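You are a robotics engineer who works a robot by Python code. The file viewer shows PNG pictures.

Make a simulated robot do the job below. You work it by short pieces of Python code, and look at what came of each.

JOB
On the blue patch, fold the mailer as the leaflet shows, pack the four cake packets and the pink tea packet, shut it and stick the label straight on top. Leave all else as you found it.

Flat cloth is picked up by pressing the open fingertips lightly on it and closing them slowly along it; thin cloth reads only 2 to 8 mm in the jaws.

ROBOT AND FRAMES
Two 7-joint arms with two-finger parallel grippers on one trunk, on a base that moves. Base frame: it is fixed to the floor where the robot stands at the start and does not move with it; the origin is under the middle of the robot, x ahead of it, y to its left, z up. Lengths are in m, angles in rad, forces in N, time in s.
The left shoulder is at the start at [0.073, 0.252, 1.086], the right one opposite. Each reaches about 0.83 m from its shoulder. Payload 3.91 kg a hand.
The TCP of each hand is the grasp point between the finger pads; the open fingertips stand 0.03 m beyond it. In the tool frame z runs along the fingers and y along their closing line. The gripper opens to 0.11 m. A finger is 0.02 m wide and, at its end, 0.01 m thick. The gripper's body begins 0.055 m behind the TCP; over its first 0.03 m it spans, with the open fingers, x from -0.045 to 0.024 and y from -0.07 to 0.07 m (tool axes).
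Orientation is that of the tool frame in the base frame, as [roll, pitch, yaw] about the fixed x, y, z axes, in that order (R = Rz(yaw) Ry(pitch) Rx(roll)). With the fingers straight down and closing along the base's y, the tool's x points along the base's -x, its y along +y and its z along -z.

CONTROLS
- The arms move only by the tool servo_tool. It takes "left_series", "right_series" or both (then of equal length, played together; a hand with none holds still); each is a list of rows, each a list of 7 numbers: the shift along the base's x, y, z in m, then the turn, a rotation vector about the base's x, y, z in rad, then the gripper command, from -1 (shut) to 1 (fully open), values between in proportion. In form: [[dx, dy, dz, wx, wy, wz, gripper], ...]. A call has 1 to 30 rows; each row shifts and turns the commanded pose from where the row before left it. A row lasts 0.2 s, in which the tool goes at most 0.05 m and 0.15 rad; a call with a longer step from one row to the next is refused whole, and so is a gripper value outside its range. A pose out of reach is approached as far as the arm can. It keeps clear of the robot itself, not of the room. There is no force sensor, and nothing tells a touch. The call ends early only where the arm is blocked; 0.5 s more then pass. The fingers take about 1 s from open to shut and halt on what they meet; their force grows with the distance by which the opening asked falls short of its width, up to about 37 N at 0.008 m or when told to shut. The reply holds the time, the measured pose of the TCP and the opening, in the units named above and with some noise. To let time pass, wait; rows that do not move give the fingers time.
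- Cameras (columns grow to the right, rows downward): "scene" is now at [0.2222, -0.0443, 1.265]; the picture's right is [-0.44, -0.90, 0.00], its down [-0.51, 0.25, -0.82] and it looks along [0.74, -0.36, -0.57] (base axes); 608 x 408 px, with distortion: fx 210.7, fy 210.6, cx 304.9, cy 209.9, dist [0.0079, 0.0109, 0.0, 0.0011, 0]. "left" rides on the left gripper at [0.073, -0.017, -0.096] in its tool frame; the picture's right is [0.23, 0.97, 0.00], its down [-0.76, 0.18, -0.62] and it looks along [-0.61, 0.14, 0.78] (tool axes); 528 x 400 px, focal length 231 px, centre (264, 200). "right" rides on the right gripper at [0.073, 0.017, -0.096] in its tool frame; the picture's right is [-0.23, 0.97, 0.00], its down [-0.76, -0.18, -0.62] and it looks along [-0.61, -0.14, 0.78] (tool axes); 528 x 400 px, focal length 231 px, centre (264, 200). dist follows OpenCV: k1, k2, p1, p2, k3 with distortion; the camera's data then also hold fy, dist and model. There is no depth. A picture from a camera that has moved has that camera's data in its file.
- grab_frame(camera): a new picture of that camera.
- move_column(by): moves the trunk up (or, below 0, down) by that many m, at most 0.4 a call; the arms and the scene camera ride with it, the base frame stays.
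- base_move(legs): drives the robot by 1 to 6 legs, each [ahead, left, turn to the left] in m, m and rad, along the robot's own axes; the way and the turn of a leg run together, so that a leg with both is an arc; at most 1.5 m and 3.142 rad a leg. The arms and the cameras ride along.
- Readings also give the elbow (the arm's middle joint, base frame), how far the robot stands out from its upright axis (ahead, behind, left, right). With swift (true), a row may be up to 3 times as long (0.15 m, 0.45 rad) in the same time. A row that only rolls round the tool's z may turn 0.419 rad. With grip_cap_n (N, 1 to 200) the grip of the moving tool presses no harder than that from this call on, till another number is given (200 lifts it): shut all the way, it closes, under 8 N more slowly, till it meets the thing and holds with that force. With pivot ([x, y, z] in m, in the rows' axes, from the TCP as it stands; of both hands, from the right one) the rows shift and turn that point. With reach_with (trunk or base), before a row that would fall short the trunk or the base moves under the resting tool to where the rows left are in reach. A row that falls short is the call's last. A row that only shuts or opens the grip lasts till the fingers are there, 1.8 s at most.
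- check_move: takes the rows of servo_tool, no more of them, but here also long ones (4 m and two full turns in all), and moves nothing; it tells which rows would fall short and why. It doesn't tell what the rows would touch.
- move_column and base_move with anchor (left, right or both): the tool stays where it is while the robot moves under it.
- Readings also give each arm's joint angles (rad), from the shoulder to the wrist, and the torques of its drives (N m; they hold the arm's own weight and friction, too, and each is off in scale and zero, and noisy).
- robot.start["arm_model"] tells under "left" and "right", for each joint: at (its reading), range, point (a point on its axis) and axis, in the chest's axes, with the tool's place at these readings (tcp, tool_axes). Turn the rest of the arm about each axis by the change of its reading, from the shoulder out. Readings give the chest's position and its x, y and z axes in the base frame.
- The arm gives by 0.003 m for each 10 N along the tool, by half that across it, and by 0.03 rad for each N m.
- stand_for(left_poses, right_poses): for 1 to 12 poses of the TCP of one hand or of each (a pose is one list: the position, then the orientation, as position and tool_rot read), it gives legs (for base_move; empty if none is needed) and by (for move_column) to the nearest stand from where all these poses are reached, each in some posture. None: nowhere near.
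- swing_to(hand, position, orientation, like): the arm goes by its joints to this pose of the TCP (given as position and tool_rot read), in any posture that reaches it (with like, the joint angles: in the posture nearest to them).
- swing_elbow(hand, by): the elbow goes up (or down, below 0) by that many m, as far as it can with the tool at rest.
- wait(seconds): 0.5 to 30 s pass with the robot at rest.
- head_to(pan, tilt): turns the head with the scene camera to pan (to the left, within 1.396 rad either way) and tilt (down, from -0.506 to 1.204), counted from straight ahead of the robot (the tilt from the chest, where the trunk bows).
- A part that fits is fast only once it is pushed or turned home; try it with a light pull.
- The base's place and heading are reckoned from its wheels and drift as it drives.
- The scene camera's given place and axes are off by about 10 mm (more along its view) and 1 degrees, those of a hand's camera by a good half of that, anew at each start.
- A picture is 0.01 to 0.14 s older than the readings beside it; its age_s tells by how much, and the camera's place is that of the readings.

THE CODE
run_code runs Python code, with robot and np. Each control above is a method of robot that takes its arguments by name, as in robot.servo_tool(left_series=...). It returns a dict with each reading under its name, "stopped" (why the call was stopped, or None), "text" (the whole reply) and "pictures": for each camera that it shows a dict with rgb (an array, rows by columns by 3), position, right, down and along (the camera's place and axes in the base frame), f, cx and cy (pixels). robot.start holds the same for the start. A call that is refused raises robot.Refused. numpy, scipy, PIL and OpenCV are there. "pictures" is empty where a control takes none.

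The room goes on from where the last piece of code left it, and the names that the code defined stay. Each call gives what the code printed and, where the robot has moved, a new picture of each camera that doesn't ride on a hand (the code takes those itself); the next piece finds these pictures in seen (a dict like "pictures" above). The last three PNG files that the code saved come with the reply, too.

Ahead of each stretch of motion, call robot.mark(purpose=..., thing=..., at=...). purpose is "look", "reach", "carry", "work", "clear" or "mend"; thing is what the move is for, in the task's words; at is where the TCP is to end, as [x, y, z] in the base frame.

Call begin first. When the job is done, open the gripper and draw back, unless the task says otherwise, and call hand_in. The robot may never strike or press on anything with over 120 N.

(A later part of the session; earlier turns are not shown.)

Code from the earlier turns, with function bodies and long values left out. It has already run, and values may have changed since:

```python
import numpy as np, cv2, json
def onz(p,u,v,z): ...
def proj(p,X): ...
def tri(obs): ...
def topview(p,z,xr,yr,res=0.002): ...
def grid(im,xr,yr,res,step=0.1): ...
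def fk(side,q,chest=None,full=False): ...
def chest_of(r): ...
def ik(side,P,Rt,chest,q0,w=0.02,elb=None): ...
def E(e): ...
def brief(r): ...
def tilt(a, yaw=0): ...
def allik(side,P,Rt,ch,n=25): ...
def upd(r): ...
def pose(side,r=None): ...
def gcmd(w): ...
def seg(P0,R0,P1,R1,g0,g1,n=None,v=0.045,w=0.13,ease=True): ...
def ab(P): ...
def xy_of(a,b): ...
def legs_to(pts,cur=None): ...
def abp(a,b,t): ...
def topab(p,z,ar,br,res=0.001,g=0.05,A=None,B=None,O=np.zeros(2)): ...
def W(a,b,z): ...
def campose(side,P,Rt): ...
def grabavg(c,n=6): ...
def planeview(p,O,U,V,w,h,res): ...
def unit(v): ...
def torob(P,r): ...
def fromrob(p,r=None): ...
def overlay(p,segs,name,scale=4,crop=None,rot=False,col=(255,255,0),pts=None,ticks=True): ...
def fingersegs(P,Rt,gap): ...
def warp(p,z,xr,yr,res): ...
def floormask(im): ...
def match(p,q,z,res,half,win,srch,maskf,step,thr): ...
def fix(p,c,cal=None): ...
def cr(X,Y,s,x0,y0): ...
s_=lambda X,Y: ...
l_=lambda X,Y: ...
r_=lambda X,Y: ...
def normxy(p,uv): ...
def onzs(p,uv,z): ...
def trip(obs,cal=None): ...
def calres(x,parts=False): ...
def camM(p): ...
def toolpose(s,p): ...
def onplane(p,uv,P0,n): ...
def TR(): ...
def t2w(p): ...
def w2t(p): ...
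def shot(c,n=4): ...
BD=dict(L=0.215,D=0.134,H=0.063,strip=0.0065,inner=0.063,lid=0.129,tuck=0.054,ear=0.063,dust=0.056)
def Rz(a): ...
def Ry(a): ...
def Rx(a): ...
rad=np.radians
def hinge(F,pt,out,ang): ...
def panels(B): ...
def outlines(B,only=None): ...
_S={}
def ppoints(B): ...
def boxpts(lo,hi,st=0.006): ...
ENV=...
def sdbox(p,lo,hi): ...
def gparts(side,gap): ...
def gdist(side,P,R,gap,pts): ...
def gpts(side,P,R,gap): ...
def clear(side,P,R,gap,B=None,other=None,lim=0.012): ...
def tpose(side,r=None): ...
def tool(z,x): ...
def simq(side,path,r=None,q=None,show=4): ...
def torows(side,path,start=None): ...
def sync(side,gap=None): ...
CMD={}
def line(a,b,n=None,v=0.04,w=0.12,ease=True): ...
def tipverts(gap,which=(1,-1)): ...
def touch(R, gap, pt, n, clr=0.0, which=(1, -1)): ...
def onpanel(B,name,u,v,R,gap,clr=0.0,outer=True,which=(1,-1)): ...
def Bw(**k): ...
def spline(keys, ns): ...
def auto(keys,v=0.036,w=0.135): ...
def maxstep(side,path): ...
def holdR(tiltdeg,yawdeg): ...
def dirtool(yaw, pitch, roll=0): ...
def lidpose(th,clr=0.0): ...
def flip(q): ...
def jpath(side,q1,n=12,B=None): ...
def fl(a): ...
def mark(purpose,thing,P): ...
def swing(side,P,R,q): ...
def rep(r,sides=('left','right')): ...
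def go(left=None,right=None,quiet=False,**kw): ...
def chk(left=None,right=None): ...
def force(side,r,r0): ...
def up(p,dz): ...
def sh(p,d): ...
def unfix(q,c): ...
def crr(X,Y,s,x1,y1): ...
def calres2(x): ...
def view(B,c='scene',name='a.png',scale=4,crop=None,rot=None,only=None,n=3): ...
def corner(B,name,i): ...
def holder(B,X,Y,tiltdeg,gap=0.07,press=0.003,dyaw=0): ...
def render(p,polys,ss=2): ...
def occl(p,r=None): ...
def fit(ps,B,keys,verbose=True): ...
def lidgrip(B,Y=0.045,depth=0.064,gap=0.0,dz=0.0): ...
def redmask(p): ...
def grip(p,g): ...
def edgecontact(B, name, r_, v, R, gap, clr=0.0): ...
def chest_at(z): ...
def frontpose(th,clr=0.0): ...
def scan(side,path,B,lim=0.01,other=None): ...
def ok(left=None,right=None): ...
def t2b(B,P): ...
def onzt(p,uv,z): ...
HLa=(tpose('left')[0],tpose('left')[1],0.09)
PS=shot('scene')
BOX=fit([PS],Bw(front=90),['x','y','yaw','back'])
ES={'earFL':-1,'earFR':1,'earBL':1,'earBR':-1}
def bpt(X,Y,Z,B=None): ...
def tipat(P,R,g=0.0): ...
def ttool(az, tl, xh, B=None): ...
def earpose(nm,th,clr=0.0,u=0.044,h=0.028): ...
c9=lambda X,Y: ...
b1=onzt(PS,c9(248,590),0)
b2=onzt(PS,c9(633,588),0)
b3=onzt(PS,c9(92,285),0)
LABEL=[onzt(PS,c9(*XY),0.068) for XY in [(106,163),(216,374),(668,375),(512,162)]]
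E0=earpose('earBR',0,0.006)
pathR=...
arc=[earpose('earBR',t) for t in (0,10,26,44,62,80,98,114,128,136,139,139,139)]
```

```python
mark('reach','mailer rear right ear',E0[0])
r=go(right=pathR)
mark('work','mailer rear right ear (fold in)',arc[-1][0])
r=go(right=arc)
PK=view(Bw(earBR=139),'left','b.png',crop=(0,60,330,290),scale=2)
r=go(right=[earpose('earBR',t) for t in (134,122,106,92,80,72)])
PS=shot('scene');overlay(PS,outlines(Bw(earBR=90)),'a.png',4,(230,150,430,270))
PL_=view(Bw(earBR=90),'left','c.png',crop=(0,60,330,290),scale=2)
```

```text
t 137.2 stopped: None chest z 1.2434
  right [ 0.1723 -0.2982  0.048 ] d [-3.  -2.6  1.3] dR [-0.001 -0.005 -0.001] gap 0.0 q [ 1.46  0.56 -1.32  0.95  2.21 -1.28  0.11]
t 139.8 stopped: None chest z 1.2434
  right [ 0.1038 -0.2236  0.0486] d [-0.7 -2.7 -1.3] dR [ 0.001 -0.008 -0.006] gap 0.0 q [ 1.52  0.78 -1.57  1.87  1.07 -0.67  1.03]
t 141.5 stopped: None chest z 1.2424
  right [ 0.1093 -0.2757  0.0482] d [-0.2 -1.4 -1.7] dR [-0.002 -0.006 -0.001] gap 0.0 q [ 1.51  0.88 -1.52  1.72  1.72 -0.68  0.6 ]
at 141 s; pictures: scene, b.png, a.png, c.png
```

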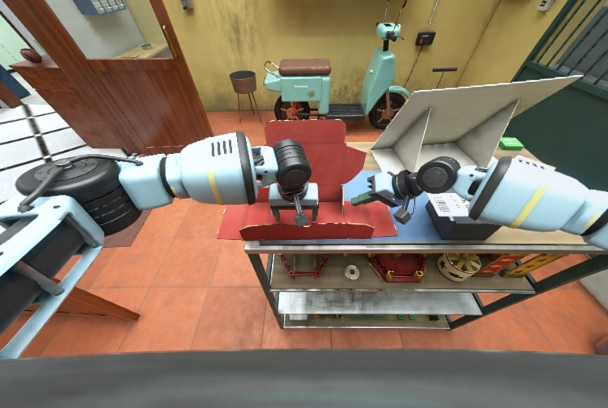

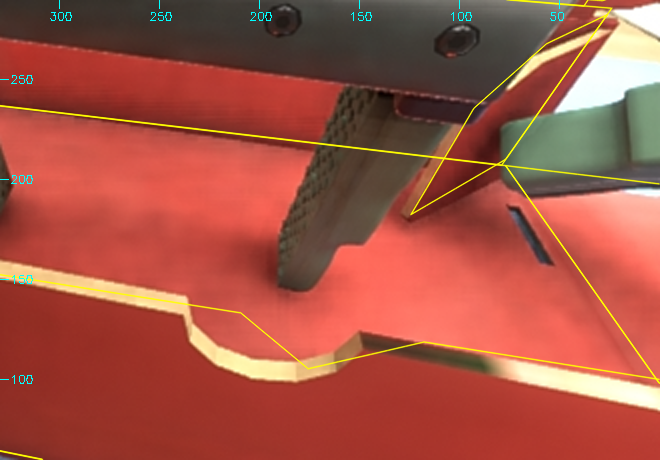

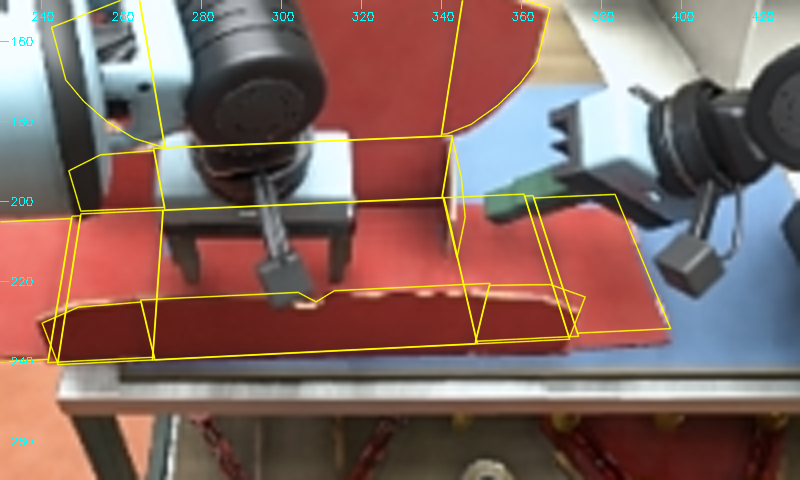

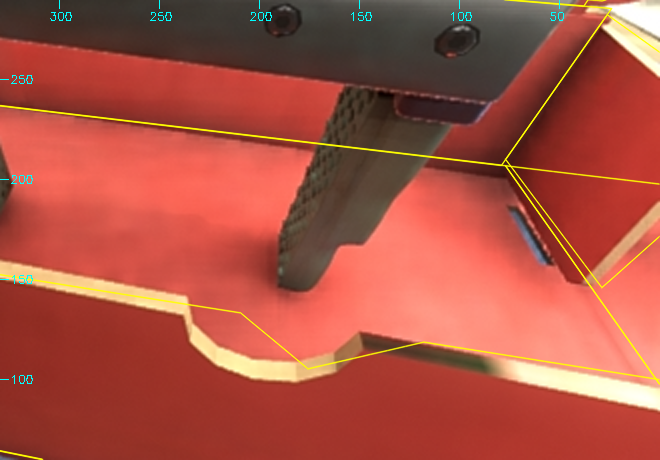

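```python
BOX=fit([PS],Bw(earBR=95),['x','y','yaw','back'])
for XY in [(513,207),(549,265),(578,284),(505,170)]: print(t2b(BOX,onzt(PL_,crr(*XY,2,330,290),0.003)))
BOX['x']-=0.001
E0=earpose('earFR',0,0.006)
pathR=auto([CMD['right'],tipat(bpt(-0.03,-0.16,0.085),ttool(68,36,[-1,-0.25,0])),tipat(bpt(-0.075,-0.158,0.082),E0[1]),sh(E0,[-0.01,0,0.025]),E0],v=0.03)
scan('right',pathR,BOX,0.012,HLa)
arc=[earpose('earFR',t) for t in (0,10,26,44,62,80,98,114,127,134,137,137,137)]
print(maxstep('right',pathR+arc),ok(right=pathR+arc))
```

```text
{'x': 0.0788, 'y': -0.1217, 'yaw': 0.6, 'back': 85.8}
[ 0.0463 -0.1017  0.0018]
[ 0.0199 -0.102   0.0018]
[ 0.0137 -0.1074  0.0018]
[ 0.0687 -0.1073  0.0018]
right (np.float64(0.03), np.float64(0.078), 9) [(8, 'tip/earFR:6.1 finger/earFR:11.6')]
(np.float64(0.03), np.float64(0.078), 22) True
at 141 s; pictures: scene
```

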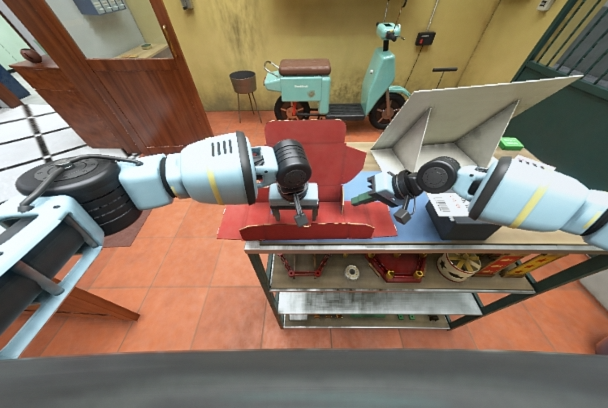

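```python
mark('reach','mailer front right ear',E0[0])
r=go(right=pathR,quiet=True)
mark('work','mailer front right ear (fold in)',arc[-1][0])
r=go(right=arc+[earpose('earFR',t) for t in (132,120,105,92,80,72)])
PS=shot('scene');BOX=fit([PS],Bw(earFR=90),['x','y','yaw','back']);overlay(PS,outlines(BOX),'a.png',4,(230,150,430,270))
PL_=view(BOX,'left','c.png',crop=(0,0,330,290),scale=2)
PR_=view(BOX,'right','b.png',crop=(0,0,528,290),scale=2)
```

```text
t 147.9 stopped: None chest z 1.2427
  right [ 0.05   -0.2694  0.0519] d [-0.2 -2.1 -0.4] dR [0.001 0.001 0.001] gap 0.0 q [ 1.62  0.85 -1.58  1.81  1.74 -0.98  0.57]
{'x': 0.0843, 'y': -0.1148, 'yaw': 3.8, 'back': 86.0}
at 148 s; pictures: scene, a.png, c.png, b.png
```

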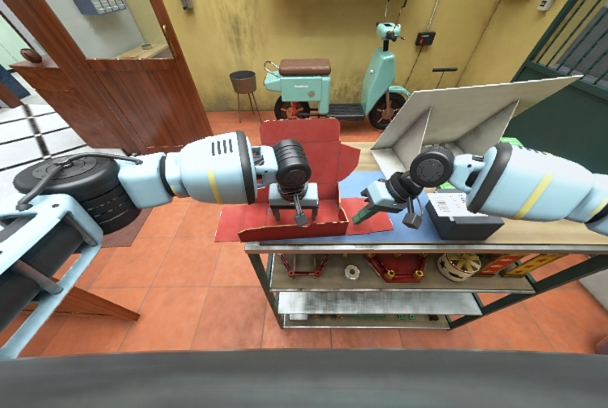

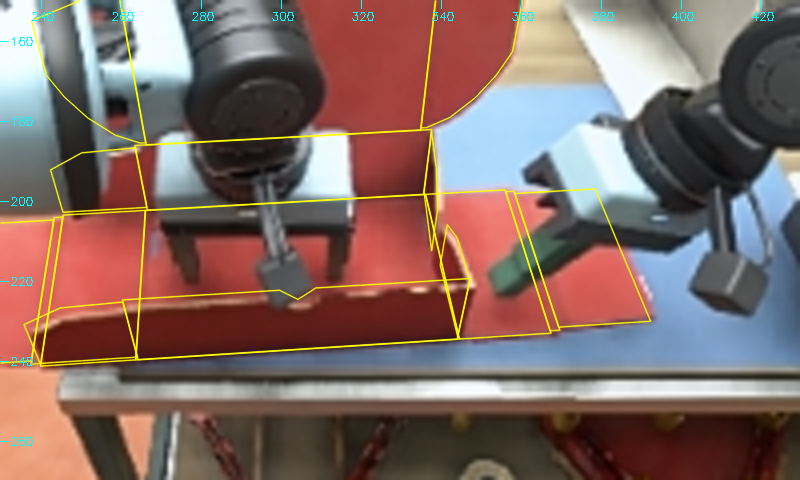

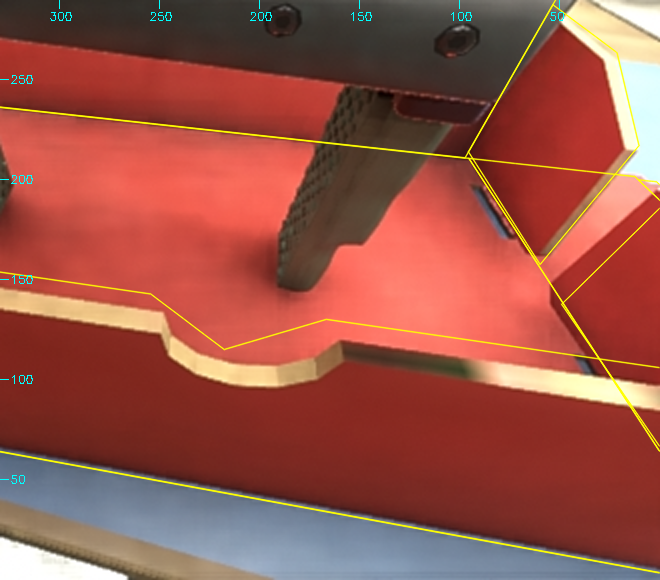

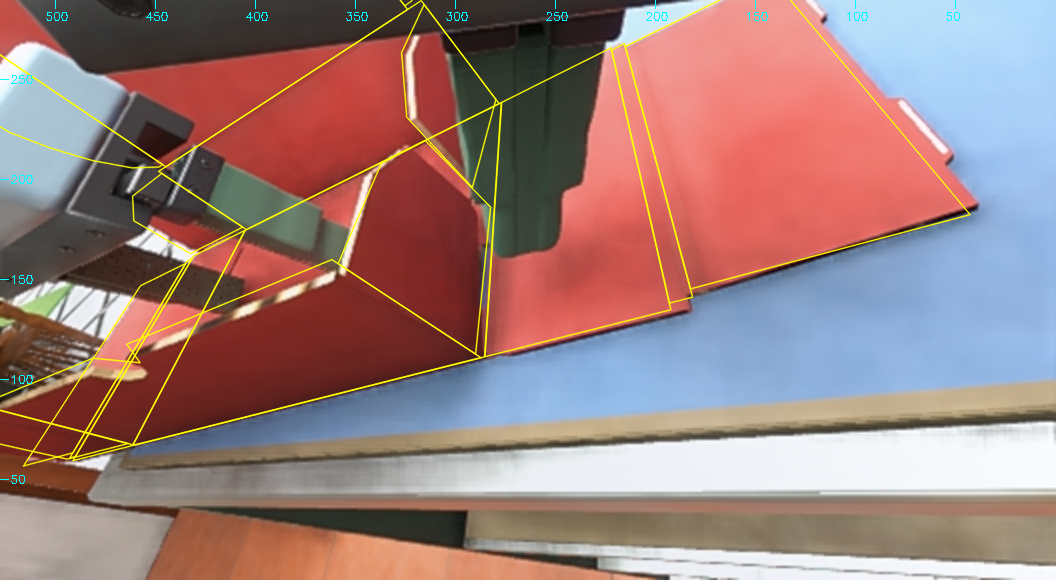

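```python
BOX.update(earFR=92,earBR=94,front=87,x=0.0838)
sync('right');CMD['right']=grip(CMD['right'],0.0)
HR=holder(BOX,0.008,-0.043,10,gap=0.07,press=0.009)
E0=earpose('earBL',0,0.006);cl=CMD['left']
pathL=auto([cl,up(cl,0.03),tipat(bpt(-0.005,0.06,0.082),ttool(-40,18,[-1,0,0]),0.05),tipat(bpt(0.01,0.165,0.07),ttool(-80,42,[-1,0,0]),0.01),tipat(bpt(0.065,0.195,0.045),ttool(-90,50,[-1,0,0])),sh(E0,[0.008,0.028,0.008]),E0],v=0.032)
cr_=CMD['right']
pathR=auto([cr_,tipat(bpt(-0.02,-0.135,0.085),ttool(70,27,[-1,-0.2,0]),0.02)],v=0.017)+auto([tipat(bpt(-0.02,-0.135,0.085),ttool(70,27,[-1,-0.2,0]),0.02),tipat(bpt(-0.005,-0.075,0.092),ttool(30,14,[-1,0,0]),0.05),(HR[0]+[-0.004,0,0.075],HR[1],0.07),up(HR,0.022)],v=0.025)+[up(HR,0.012),up(HR,0.004),HR]
def scan2(pL,pR,B,lim=0.01):
    n=max(len(pL),len(pR));pL=pL+[pL[-1]]*(n-len(pL));pR=pR+[pR[-1]]*(n-len(pR));print(maxstep('left',pL),maxstep('right',pR))
    for i in range(n):
        a=clear('left',*pL[i],B,other=pR[i],lim=lim);b=clear('right',*pR[i],B,lim=lim)
        f=lambda s:' '.join(k for k in s.split() if not k.startswith(('tip/table','tip/base')))
        if f(a) or f(b): print(i,'L',f(a),'R',f(b))
    return pL,pR
pathL,pathR=scan2(pathL,pathR,BOX)
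arc=[earpose('earBL',t) for t in (0,10,26,44,62,80,98,114,127,133,136,136)]
for t in (0,60,136): print(t,clear('left',*earpose('earBL',t),Bw(earBL=t),other=HR,lim=0.012),'|',clear('left',*earpose('earFL',t),Bw(earFL=t,earBL=92),other=HR,lim=0.012))
print(ok(left=pathL+arc),ok(right=pathR))
```

```text
(np.float64(0.035), np.float64(0.133), 15) (np.float64(0.026), np.float64(0.115), 15)
11 L  R finger/earBR:8.8
12 L  R finger/earBR:8.8
13 L tip/earBL:6.3 finger/earBL:6.5 R finger/earBR:8.8
14 L tip/earBL:6.3 finger/earBL:6.5 R body/earFR:9.7 finger/earBR:8.8
0 tip/earBL:0.3 finger/earBL:2.3 | tip/earFL:0.9 finger/earFL:5.9
60 tip/earBL:0.5 finger/earBL:11.1 | tip/earFL:0.5 finger/earFL:11.5
136 cam/earFL:11.0 tip/earBL:0.8 | tip/earFL:-0.2 finger/earFL:6.8
right hand would fall short: row 8, 9 (row 8: the arm would meet the other arm; short by 0.015 m and 0.035 rad; the last pose is in reach with the trunk moved by -0.1 m; with reach_with the robot looks for a place from which the rows are in reach)
True False
at 148 s; pictures: scene
```

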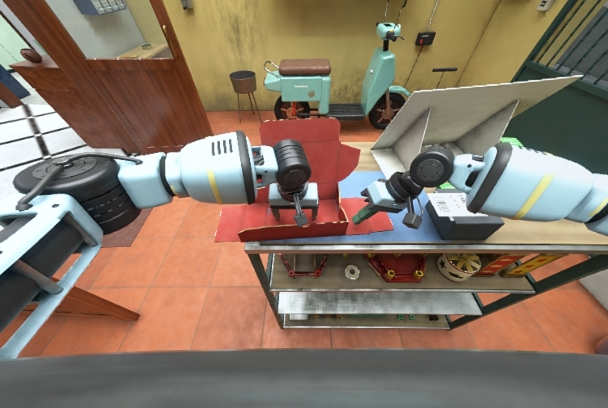

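```python
if ok(left=pathL,right=pathR):
    mark('reach','mailer rear left ear',E0[0])
    r=go(left=pathL,right=pathR)
    PS=shot('scene');B1=fit([PS],BOX,['x','y','yaw','back']);overlay(PS,outlines(B1),'a.png',3.5,(180,110,420,280))
    PR_=view(B1,'right','b.png',crop=(0,0,528,290),scale=2)
```

```text
t 151.8 stopped: None chest z 1.2421
  left [0.1561 0.0621 0.0487] d [-2.4 -1.2  3. ] dR [0.007 0.001 0.001] gap 0.0 q [ 1.37  0.66 -1.18  1.16  2.08 -1.19  0.3 ]
  right [ 0.088  -0.1578  0.034 ] d [-1.6 -0.2  9.5] dR [ 0.002 -0.006 -0.   ] gap 0.0699 q [ 1.8   0.27 -1.8   1.52  1.42 -1.28  1.24]
{'x': 0.085, 'y': -0.119, 'yaw': 4.1, 'back': 86.8}
at 152 s; pictures: scene, a.png, b.png
```

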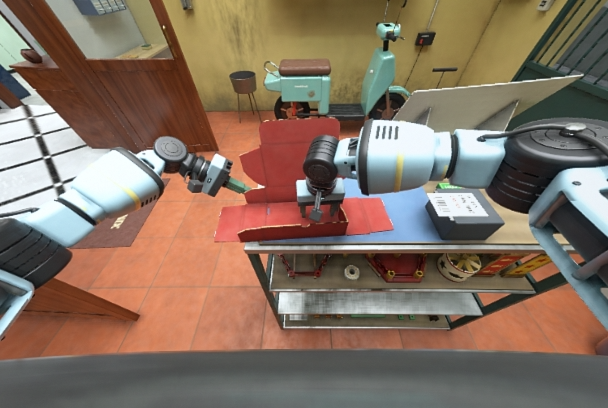

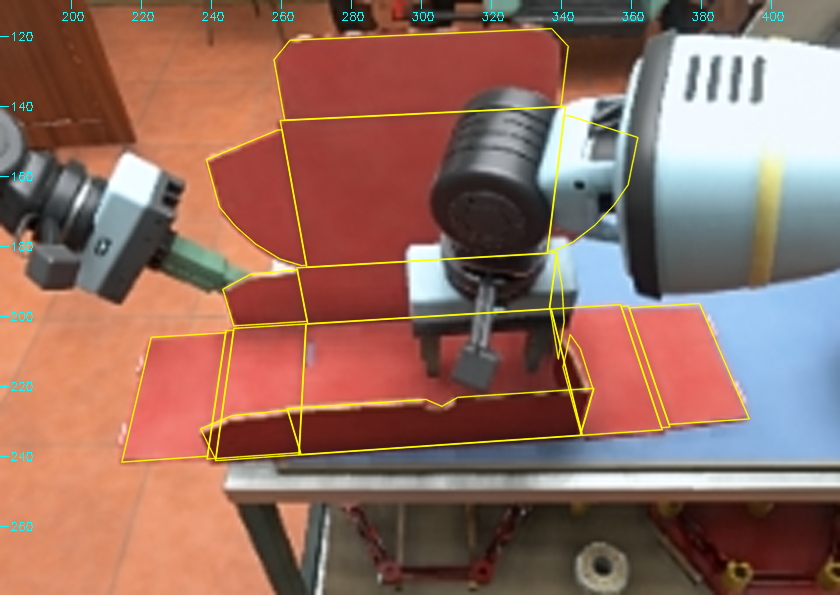

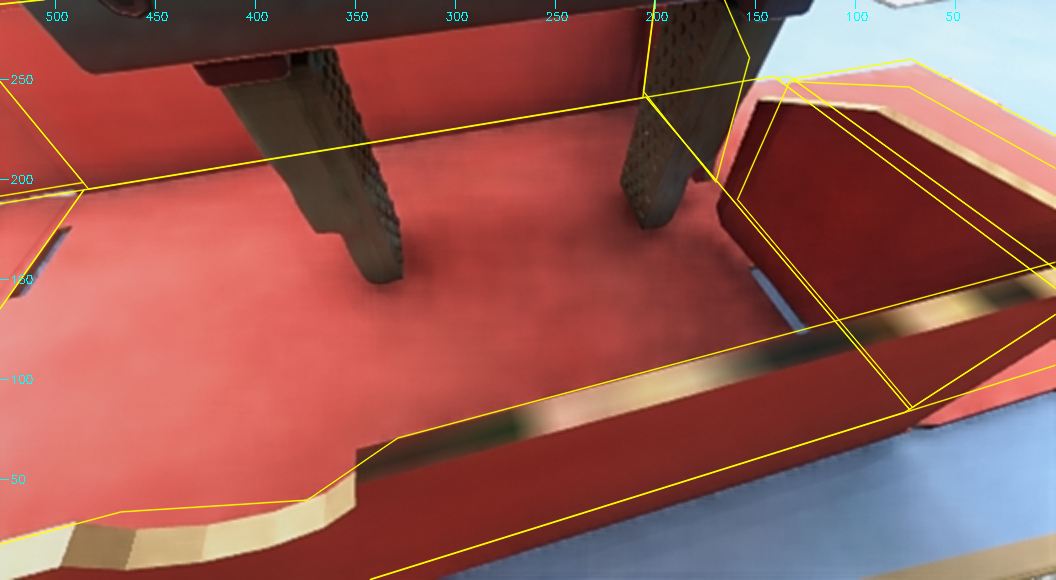

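```python
BD['inner']=0.0645;_S.clear()
BOX.update(x=0.0832,y=-0.116,yaw=3.9,back=86.5)
sync('left')
arc=[earpose('earBL',t) for t in (0,10,26,44,62,80,98,114,127,133,136,136,136)]
mark('work','mailer rear left ear (fold in)',arc[-1][0])
r=go(left=arc+[earpose('earBL',t) for t in (131,120,105,92,80,72)])
PS=shot('scene');BOX=fit([PS],Bw(earBL=90),['x','y','yaw','back']);overlay(PS,outlines(BOX),'a.png',3.5,(180,140,420,270))
PL_=view(BOX,'left','c.png',crop=(0,0,528,290),scale=2)
```

```text
t 156.6 stopped: None chest z 1.2419
  left [0.0927 0.0325 0.0522] d [-1.4 -0.8  0.6] dR [ 0.006 -0.005  0.006] gap 0.0 q [ 1.42  0.92 -1.42  1.84  1.45 -0.7   0.9 ]
{'x': 0.0846, 'y': -0.1196, 'yaw': 4.0, 'back': 87.5}
at 157 s; pictures: scene, a.png, c.png
```

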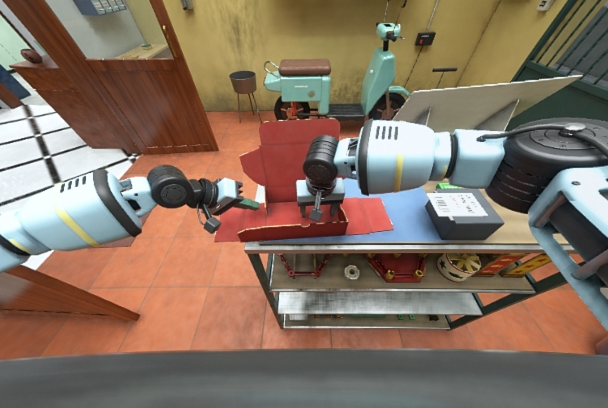

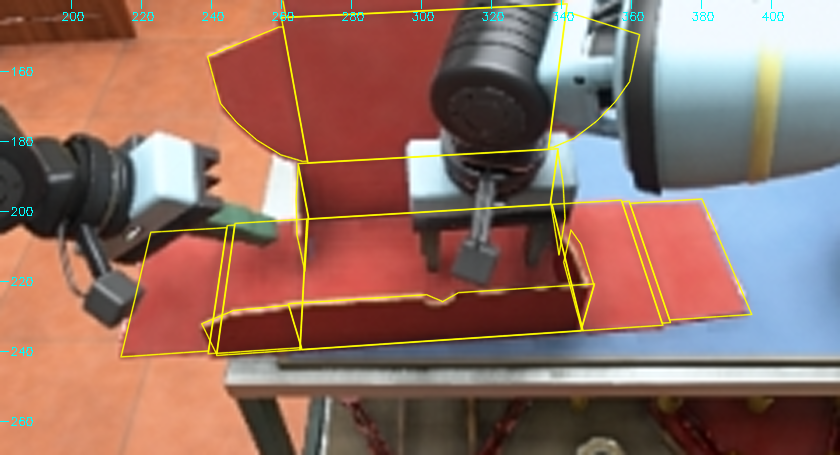

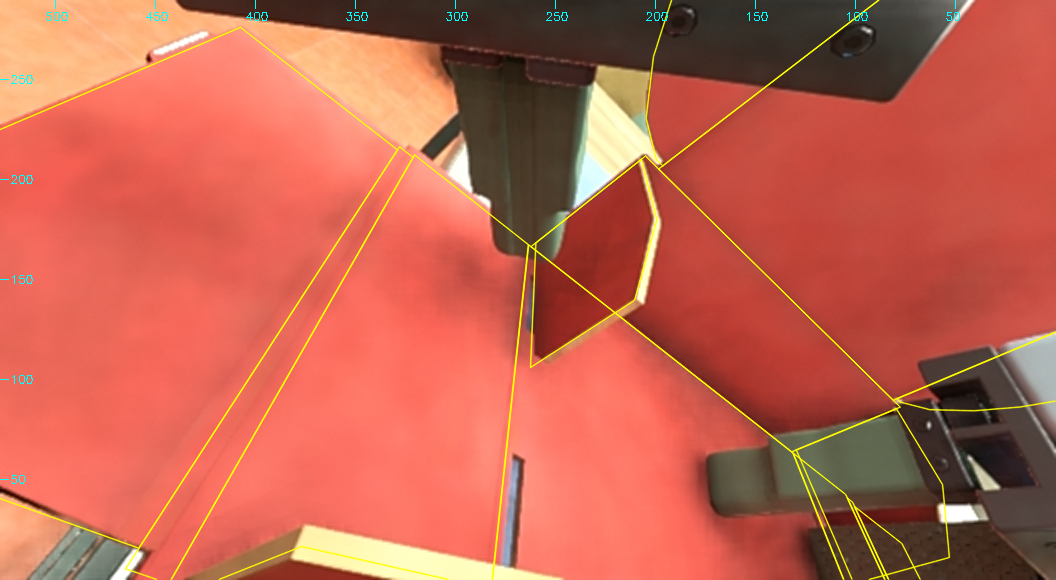

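```python
BOX.update(x=0.0838,y=-0.118,yaw=3.9,back=87,earBL=91)
E0=earpose('earFL',0,0.006)
pathL=auto([CMD['left'],tipat(bpt(-0.03,0.16,0.085),ttool(-68,36,[-1,0.25,0])),tipat(bpt(-0.075,0.158,0.082),E0[1]),sh(E0,[-0.01,0,0.025]),E0],v=0.03)
scan('left',pathL,BOX,0.01,HR)
arc=[earpose('earFL',t) for t in (0,10,26,44,62,80,98,114,126,132,135,135,135)]
if ok(left=pathL+arc):
    mark('reach','mailer front left ear',E0[0]);r=go(left=pathL,quiet=True)
    mark('work','mailer front left ear (fold in)',arc[-1][0])
    r=go(left=arc+[earpose('earFL',t) for t in (130,119,105,92,80,72)])
    PS=shot('scene');BOX=fit([PS],Bw(earFL=90),['x','y','yaw','back']);overlay(PS,outlines(BOX),'a.png',3.5,(180,140,420,270))
    PL_=view(BOX,'left','c.png',crop=(0,0,528,290),scale=2)
```

```text
left (np.float64(0.037), np.float64(0.078), 8) [(7, 'tip/earFL:6.3 finger/earFL:9.8')]
t 163.6 stopped: None chest z 1.2419
  left [0.0432 0.0243 0.0561] d [ 0.8 -0.7  0.5] dR [ 0.002 -0.006 -0.002] gap 0.0 q [ 1.53  0.87 -1.46  1.87  1.63 -1.03  0.7 ]
{'x': 0.0846, 'y': -0.1197, 'yaw': 4.1, 'back': 87.5}
at 164 s; pictures: scene, a.png, c.png
```

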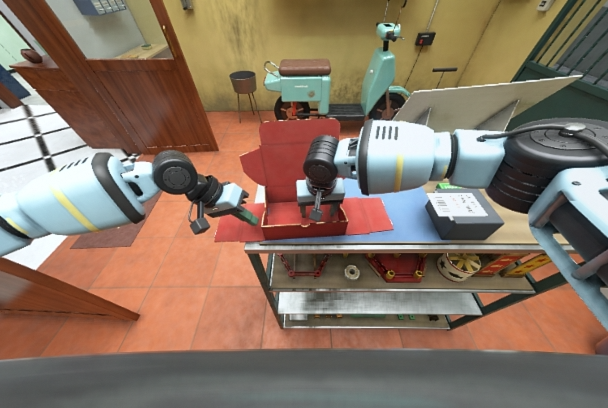

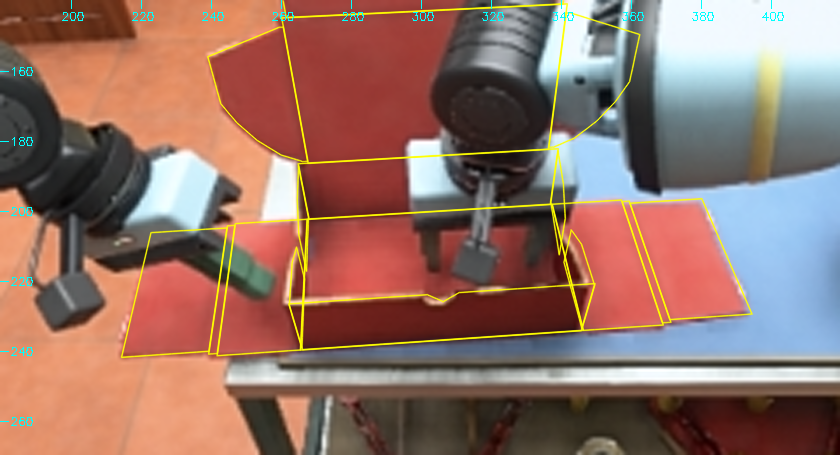

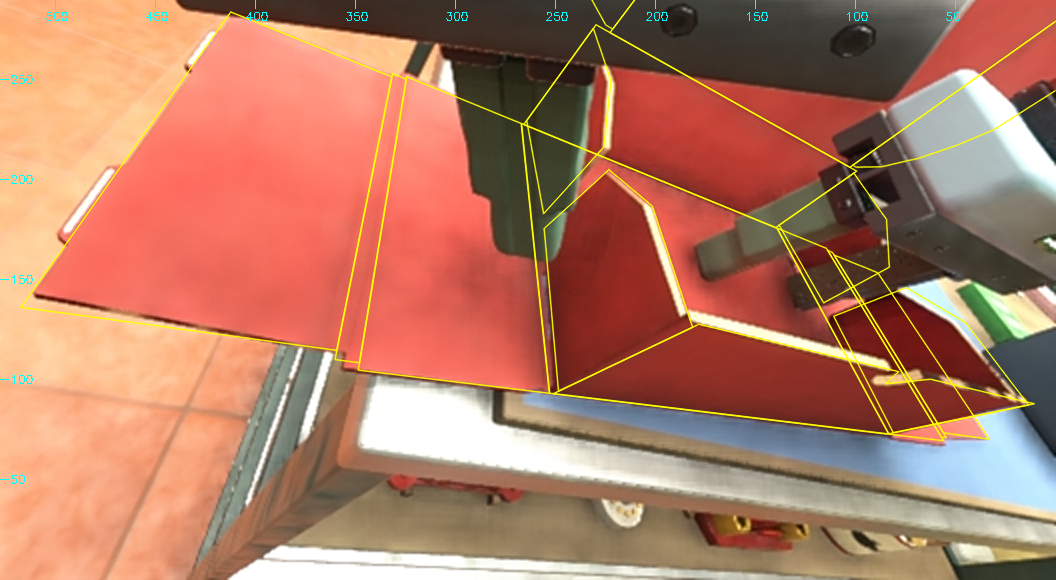

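```python
BOX.update(x=0.084,y=-0.1185,yaw=4.0,back=87.5,earFL=90,front=88)
GS=0.046
def sideR_(k,al): return ttool(-90 if k=='L' else 90,al,[-1,0,0])
def padA(k,s,z,al,g=GS,X=-0.004):
    sg=1 if k=='L' else -1;R=sideR_(k,al)
    return (bpt(X,sg*(BD['L']/2-s),z)-R@[0,-sg*g/2,0.0303],R,g)
def sidepose(k,side,roll,al,u=0.04,g=GS,clr=0.001):
    sg=1 if k=='L' else -1;R=sideR_(k,al)
    return (onpanel(Bw(**{'side'+k:side,'roll'+k:roll}),'inner'+k,u,sg*0.004,R,g,clr,which=(-sg,)),R,g)
STS=[(4,2,78,0.036,0.010),(12,9,77,0.037,0.006),(24,19,74,0.038,0.002),(38,29,70,0.04,0.001),(52,33,66,0.04,0.001),(66,33,60,0.04,0.001),(79,33,52,0.04,0.001),(89,35,43,0.04,0.001),(90,48,34,0.042,0.001),(90,62,26,0.043,0.001),(90,76,21,0.044,0.001)]
def sidearc(k):
    a=[sidepose(k,s,ro,al,u,clr=c) for s,ro,al,u,c in STS]
    d=[(0.0405,0.066,17),(0.041,0.056,14),(0.0415,0.045,11),(0.042,0.034,8),(0.042,0.026,6)]
    return a,[padA(k,*x) for x in d],[(s,ro) for s,ro,*_ in STS]+[(90,90),(90,104),(90,117),(90,128),(90,135)]
a1,a2,sts=sidearc('L')
for p,(s,ro) in zip(a1+a2,sts):
    Bt=t2b(BOX,p[0]+p[1]@[0,GS/2,0.0303]);print((s,ro),'B pad s,z',round(BD['L']/2-Bt[1],4),round(Bt[2],3),clear('left',*p,Bw(sideL=s,rollL=ro),other=HR,lim=0.008))
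K1=padA('L',-0.104,-0.028,78);K0=padA('L',-0.158,-0.022,76)
pathL=auto([CMD['left'],padA('L',-0.10,0.045,50,GS),padA('L',-0.158,0.016,66),K0,K1],v=0.034)
pathL=[grip(p,GS) if i>0 else grip(p,0.02) for i,p in enumerate(pathL)]
scan('left',pathL,BOX,0.01);print(maxstep('left',pathL+a1+a2),ok(left=pathL+a1+a2))
```

```text
(4, 2) B pad s,z -0.115 -0.057 tip/innerL:7.8 finger/innerL:2.7
(12, 9) B pad s,z -0.1153 -0.032 tip/innerL:5.9 finger/innerL:5.2
(24, 19) B pad s,z -0.1061 0.001 tip/innerL:1.1
(38, 29) B pad s,z -0.0883 0.03 tip/innerL:1.3
(52, 33) B pad s,z -0.0674 0.047 tip/innerL:1.0
(66, 33) B pad s,z -0.0479 0.058 tip/innerL:0.9
(79, 33) B pad s,z -0.0301 0.064 tip/innerL:1.1
(89, 35) B pad s,z -0.0165 0.067 tip/innerL:1.2
(90, 48) B pad s,z -0.0103 0.069 tip/innerL:1.7
(90, 62) B pad s,z -0.0059 0.067 tip/sideL:7.6 tip/stripL:7.6 tip/innerL:1.8
(90, 76) B pad s,z -0.0018 0.062 tip/sideL:1.8 tip/stripL:1.8 tip/innerL:1.9
(90, 90) B pad s,z -0.0035 0.053 tip/earFL:5.1 tip/earBL:7.6 tip/sideL:3.5 tip/stripL:6.1 tip/innerL:-0.3
(90, 104) B pad s,z -0.0036 0.045 tip/earFL:5.1 tip/earBL:6.3 tip/sideL:3.7 tip/stripL:7.7 tip/innerL:0.4
(90, 117) B pad s,z -0.0037 0.036 tip/earFL:5.2 tip/earBL:6.3 tip/sideL:3.7 tip/innerL:-0.1
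(90, 128) B pad s,z -0.0036 0.028 tip/earFL:5.1 tip/earBL:6.2 tip/sideL:3.6 finger/sideL:7.7 tip/innerL:-1.1 body/hand:-0.2
(90, 135) B pad s,z -0.0037 0.021 tip/earFL:5.2 tip/earBL:6.4 tip/sideL:3.9 finger/sideL:6.9 finger/stripL:8.0 tip/innerL:-1.0 body/hand:-2.8
left (np.float64(0.037), np.float64(0.11), 11) [(1, 'tip/innerL:7.3'), (2, 'tip/innerL:5.0'), (3, 'tip/innerL:3.6'), (10, 'finger/innerL:6.6')]
(np.float64(0.037), np.float64(0.157), 27) True
at 164 s; pictures: scene
```

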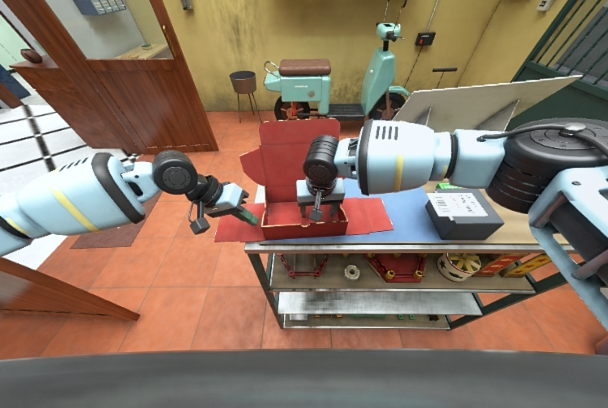

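```python
STS=[(4,2,78,0.036,0.010),(12,9,77,0.037,0.006),(24,19,73,0.038,0.002),(38,29,68,0.04,0.001),(52,33,63,0.04,0.001),(66,33,57,0.04,0.001),(79,33,50,0.04,0.001),(89,35,42,0.04,0.001),(90,48,34,0.042,0.001),(90,62,27,0.043,0.001),(90,76,22,0.044,0.001)]
def sidearc(k):
    a=[sidepose(k,s,ro,al,u,clr=c) for s,ro,al,u,c in STS]
    d=[(0.041,0.066,18),(0.0415,0.056,16),(0.042,0.045,14),(0.042,0.035,13),(0.042,0.028,12)]
    return a,[padA(k,*x) for x in d],[(s,ro) for s,ro,*_ in STS]+[(90,90),(90,104),(90,117),(90,128),(90,135)]
a1,a2,sts=sidearc('L');print(clear('left',*a2[-1],Bw(sideL=90,rollL=133),other=HR,lim=0.012))
pathL=auto([CMD['left'],padA('L',-0.085,0.062,48,GS),padA('L',-0.158,0.03,64),K0,K1],v=0.034)
pathL=[grip(p,GS) if i>1 else grip(p,0.012*(i+1)) for i,p in enumerate(pathL)]
scan('left',pathL,BOX,0.01)
if ok(left=pathL+a1+a2):
    mark('reach','mailer left side flap (from below)',K1[0]);r=go(left=pathL)
    mark('work','mailer left side wall (fold up)',a1[7][0]);r=go(left=a1[:8])
    PS=view(Bw(sideL=89,rollL=35),crop=(190,130,400,270),scale=4);PL_=view(Bw(sideL=89,rollL=35),'left','c.png',scale=2)
```

```text
tip/earFL:4.6 finger/earFL:10.6 tip/earBL:5.6 finger/earBL:11.7 tip/sideL:3.3 finger/sideL:9.1 finger/stripL:12.0 tip/innerL:-0.7 body/hand:5.9
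left (np.float64(0.037), np.float64(0.105), 11) [(10, 'finger/innerL:6.6')]
t 166.8 stopped: None chest z 1.2415
  left [ 0.064   0.127  -0.0463] d [ 1.2  0.4 -3.3] dR [-0.002 -0.004 -0.005] gap 0.0454 q [ 0.87  0.8  -0.92  1.15  2.5  -1.24 -0.27]
t 168.9 stopped: None chest z 1.242
  left [0.0711 0.0112 0.1054] d [ 0.   2.4 -1.6] dR [ 0.002 -0.003  0.   ] gap 0.0451 q [ 1.47  0.82 -1.27  1.73  1.83 -1.09  0.84]
at 169 s; pictures: scene, a.png, c.png
```

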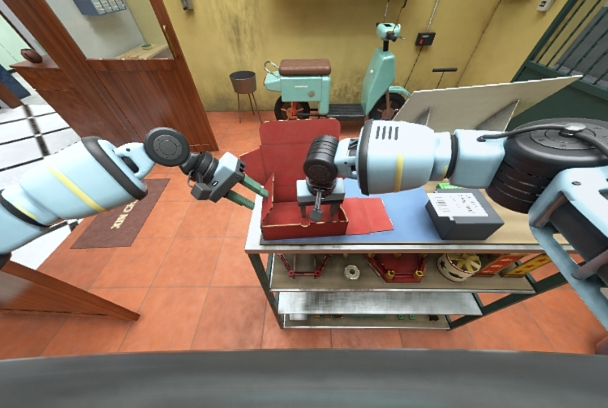

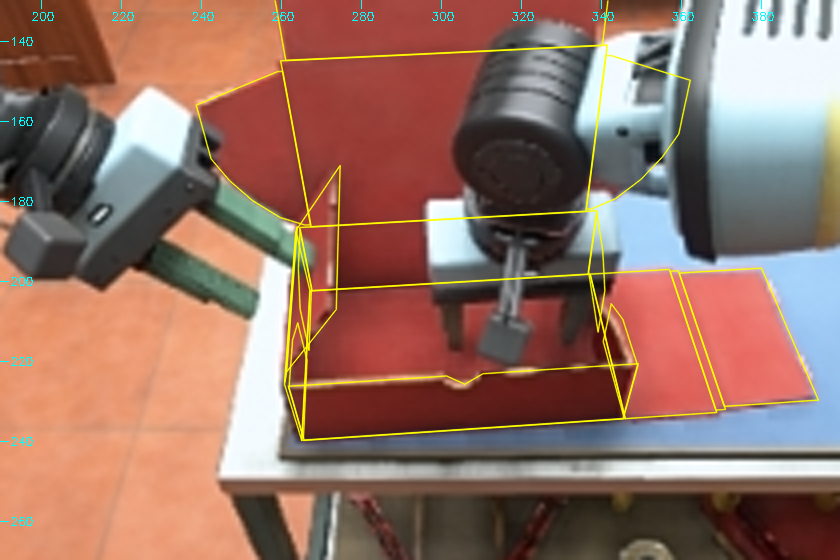

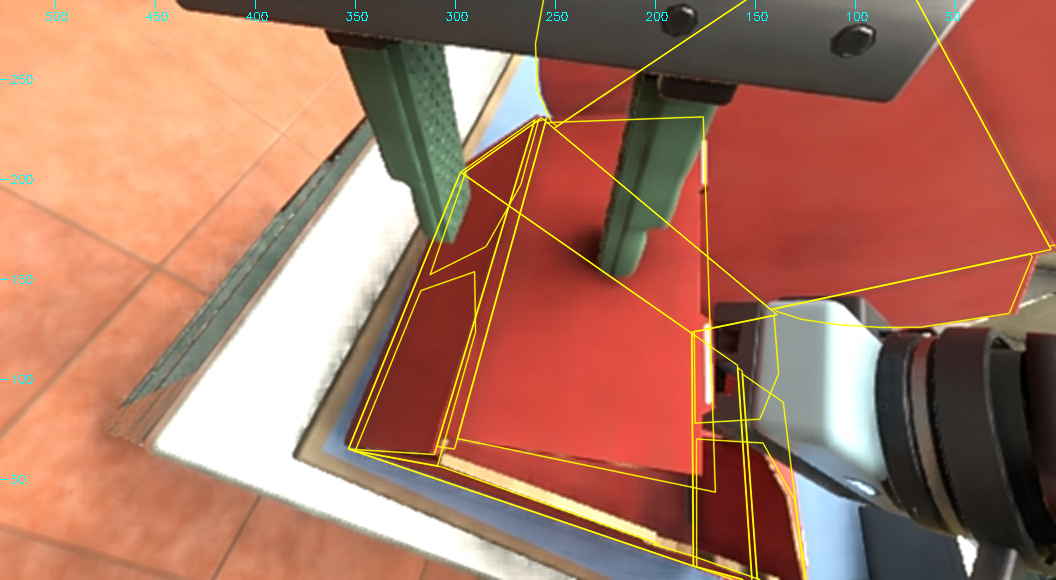

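```python
mark('work','mailer left side flap (roll over and in)',a2[-1][0])
r=go(left=a1[8:]+a2[:2]);PL_=view(Bw(sideL=90,rollL=104),'left','b.png',scale=2,crop=(100,0,400,290))
r=go(left=a2[2:])
PS=view(Bw(sideL=90,rollL=133),crop=(210,140,370,260),scale=4);PL_=view(Bw(sideL=90,rollL=133),'left','c.png',scale=2,crop=(100,0,400,290))
```

```text
t 170.3 stopped: None chest z 1.2417
  left [ 0.0755 -0.022   0.0822] d [2.2 0.5 2.2] dR [0.001 0.004 0.001] gap 0.0461 q [ 1.65  0.57 -1.46  1.65  1.57 -1.36  1.12]
t 171.4 stopped: None chest z 1.2432
  left [ 0.0745 -0.0235  0.0556] d [1.1 1.2 1.5] dR [0.001 0.    0.002] gap 0.0463 q [ 1.65  0.53 -1.52  1.62  1.53 -1.36  1.14]
at 171 s; pictures: scene, b.png, a.png, c.png
```

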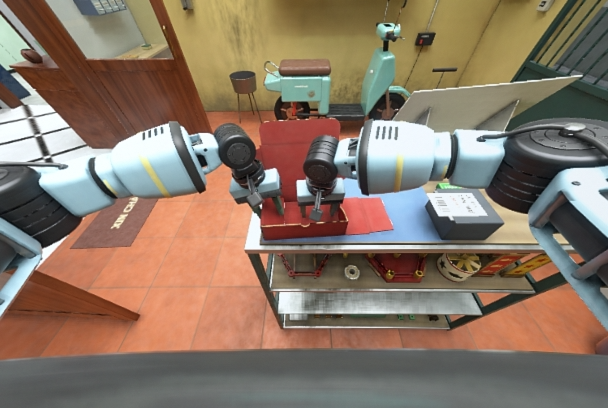

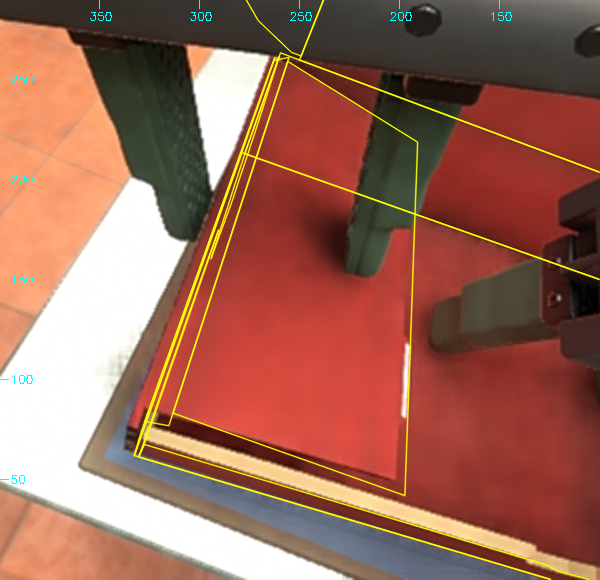

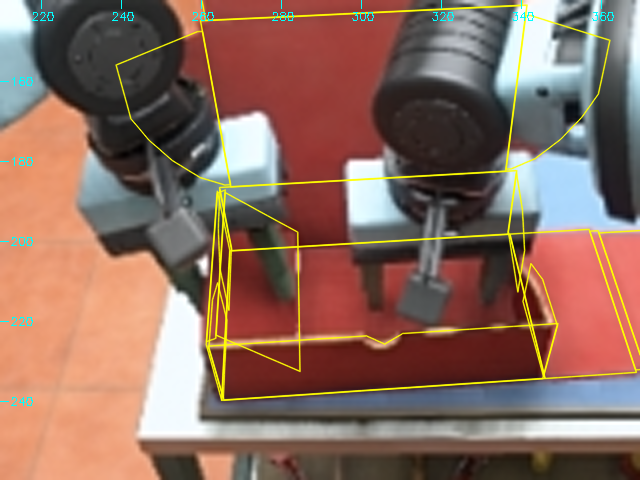

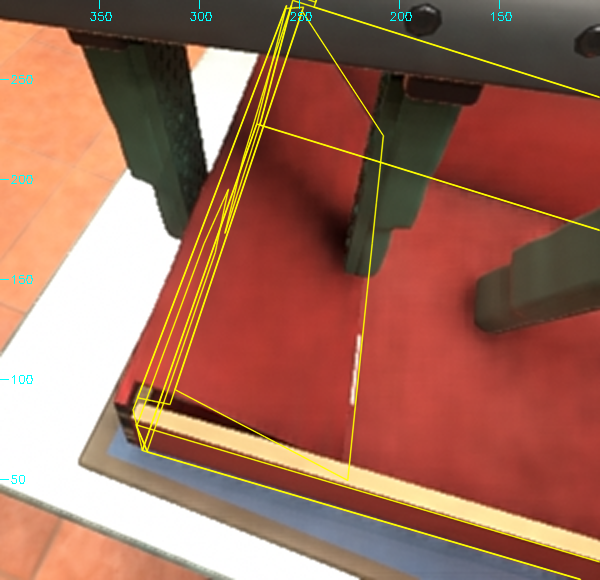

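```python
def pinchrows(k,sB=-0.003):
    return [padA(k,sB+g*np.cos(rad(al))-dd,z,al,g) for g,z,al,dd in [(0.040,0.026,11,0.001),(0.033,0.024,9,0.001),(0.026,0.022,7,0.001),(0.019,0.021,5,0.0005),(0.013,0.020,3,0),(0.009,0.020,1,0)]]
pr=pinchrows('L');print([clear('left',*p,None,other=HR) for p in pr])
r=go(left=pr+[grip(pr[-1],0.005)])
PS=view(Bw(sideL=90,rollL=180),crop=(210,140,370,260),scale=4);PL_=view(None,'left','c.png',scale=2.2,crop=(130,0,400,290));PR_=view(None,'right','b.png',scale=3.5,crop=(380,60,528,260))
```

```text
['body/hand:8.1', 'body/hand:8.2', 'body/hand:8.4', 'body/hand:8.2', 'body/hand:7.7', 'body/hand:6.7']
t 173.0 stopped: None chest z 1.2437
  left [ 0.0738 -0.017   0.0541] d [ 1.2 -4.5  2.7] dR [-0.026 -0.006  0.   ] gap 0.0215 q [ 1.69  0.47 -1.57  1.59  1.49 -1.48  1.18]
at 173 s; pictures: scene, a.png, c.png, b.png
```

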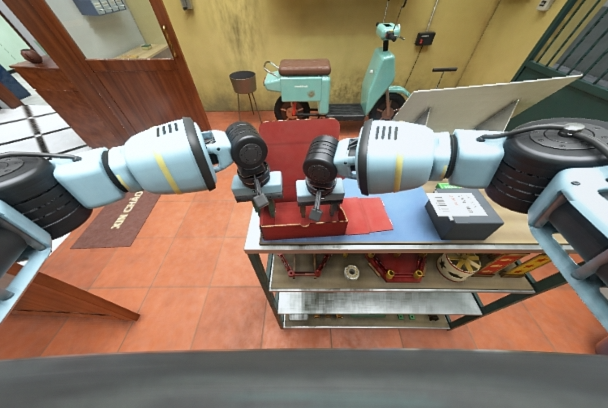

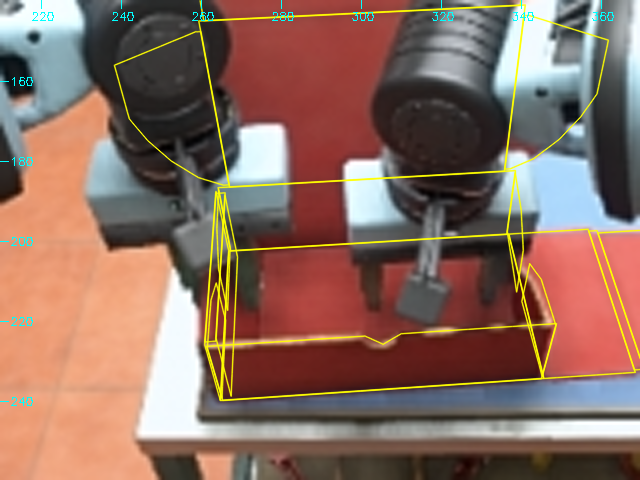

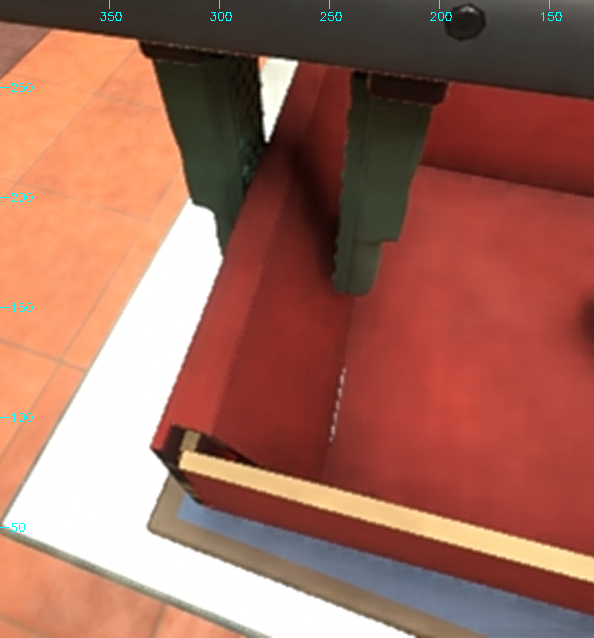

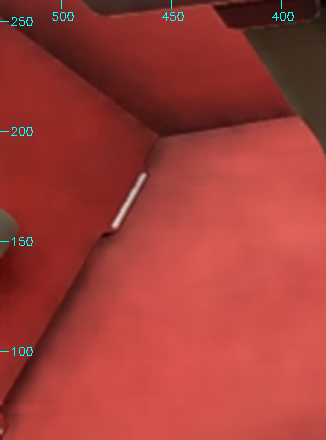

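```python
PL_=shot('left',8);PR_=shot('right',8)
def enh(p,g=1.0):
    q=dict(p);f=p['rgb'].astype(np.float32);f=(f/f.max())**g*255;q['rgb']=np.clip(f,0,255).astype(np.uint8);return q
overlay(enh(PL_,0.7),[],'a.png',7,(225,25,345,135),rot=True);overlay(enh(PR_,0.7),[],'b.png',7,(440,60,528,210),rot=True)
print(tpose('right')[0],w2t(toolpose('right',unfix(PR_,'right'))[0]),CMD['right'][0])
print(t2b(BOX,onzt(PR_,crr(147,173,3.5,528,260),0.004)),t2b(BOX,onzt(PR_,crr(113,228,3.5,528,260),0.004)),t2b(BOX,onzt(PL_,crr(345,368,2.2,400,290),0.004)),t2b(BOX,onzt(PL_,crr(331,442,2.2,400,290),0.004)))
for XY in [(152,447),(172,425),(213,432),(188,470)]: print([t2b(BOX,onzt(PL_,crr(*XY,2.2,400,290),z)).round(4).tolist() for z in (0.064,0.068)])
```

```text
[ 0.0882 -0.1577  0.0341] [ 0.0882 -0.1564  0.0324] [ 0.0896 -0.1575  0.0245]
[0.0846 0.1124 0.0028] [0.066  0.1107 0.0028] [-0.0258  0.0816  0.0028] [-0.0465  0.082   0.0028]
[[-0.0682, 0.112, 0.0628], [-0.0688, 0.1109, 0.0668]]
[[-0.0644, 0.1102, 0.0628], [-0.0652, 0.1092, 0.0668]]
[[-0.0639, 0.1034, 0.0628], [-0.0648, 0.1028, 0.0668]]
[[-0.07, 0.1054, 0.0628], [-0.0705, 0.1047, 0.0668]]
at 173 s; pictures: a.png, b.png
```

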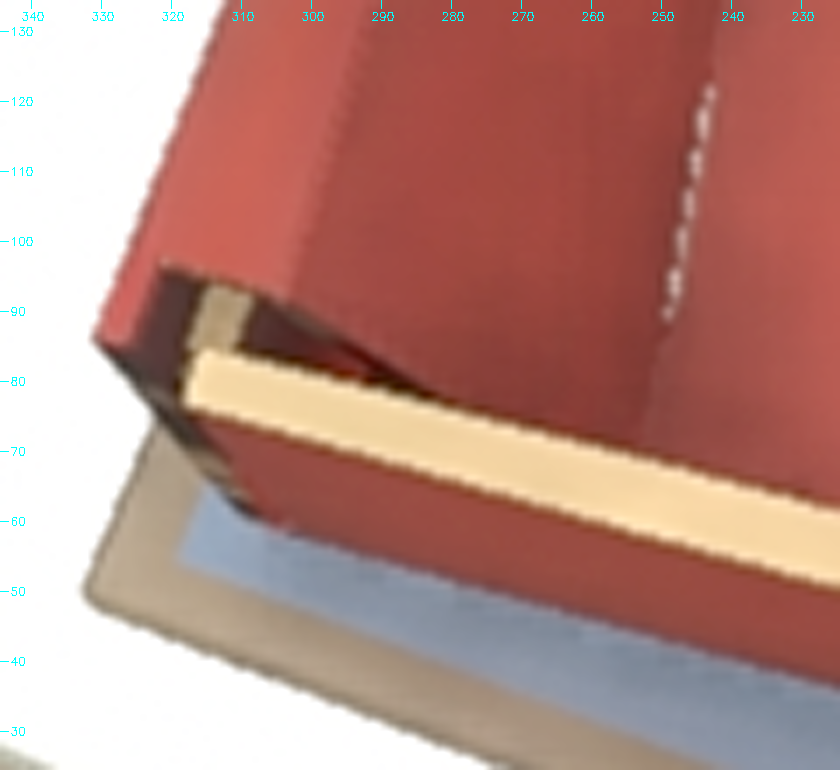

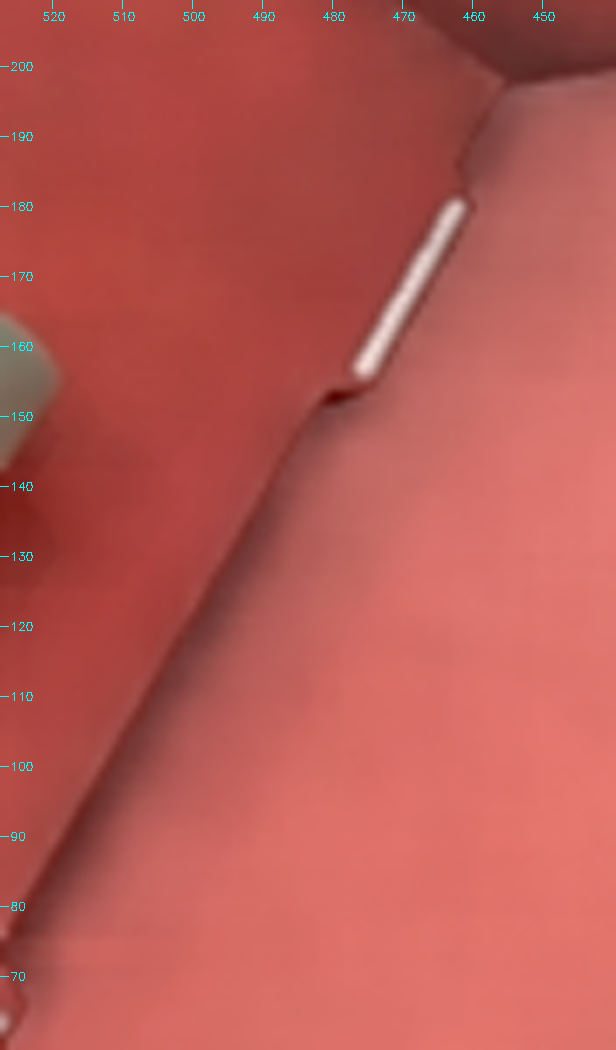

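```python
def pinchpose(k,sc,z,al,g):
    sg=1 if k=='L' else -1;R=sideR_(k,al);return (bpt(-0.004,sg*(BD['L']/2-sc),z)-R@[0,0,0.0303],R,g)
r=go(left=[pinchpose('L',0.002,0.0215,4,0.005),pinchpose('L',0.002,0.0235,7,0.005),pinchpose('L',0.002,0.025,9,0.005),pinchpose('L',0.002,0.025,9,0.005)])
PL_=view(None,'left','c.png',scale=2.2,crop=(130,0,400,290));PR_=view(None,'right','b.png',scale=2.2,crop=(380,40,528,260))
```

```text
t 173.9 stopped: None chest z 1.2434
  left [ 0.0744 -0.0103  0.056 ] d [ 2.1 -1.5 -0.1] dR [ 0.009 -0.006  0.001] gap 0.0141 q [ 1.66  0.54 -1.53  1.63  1.51 -1.41  1.15]
at 174 s; pictures: scene, c.png, b.png
```

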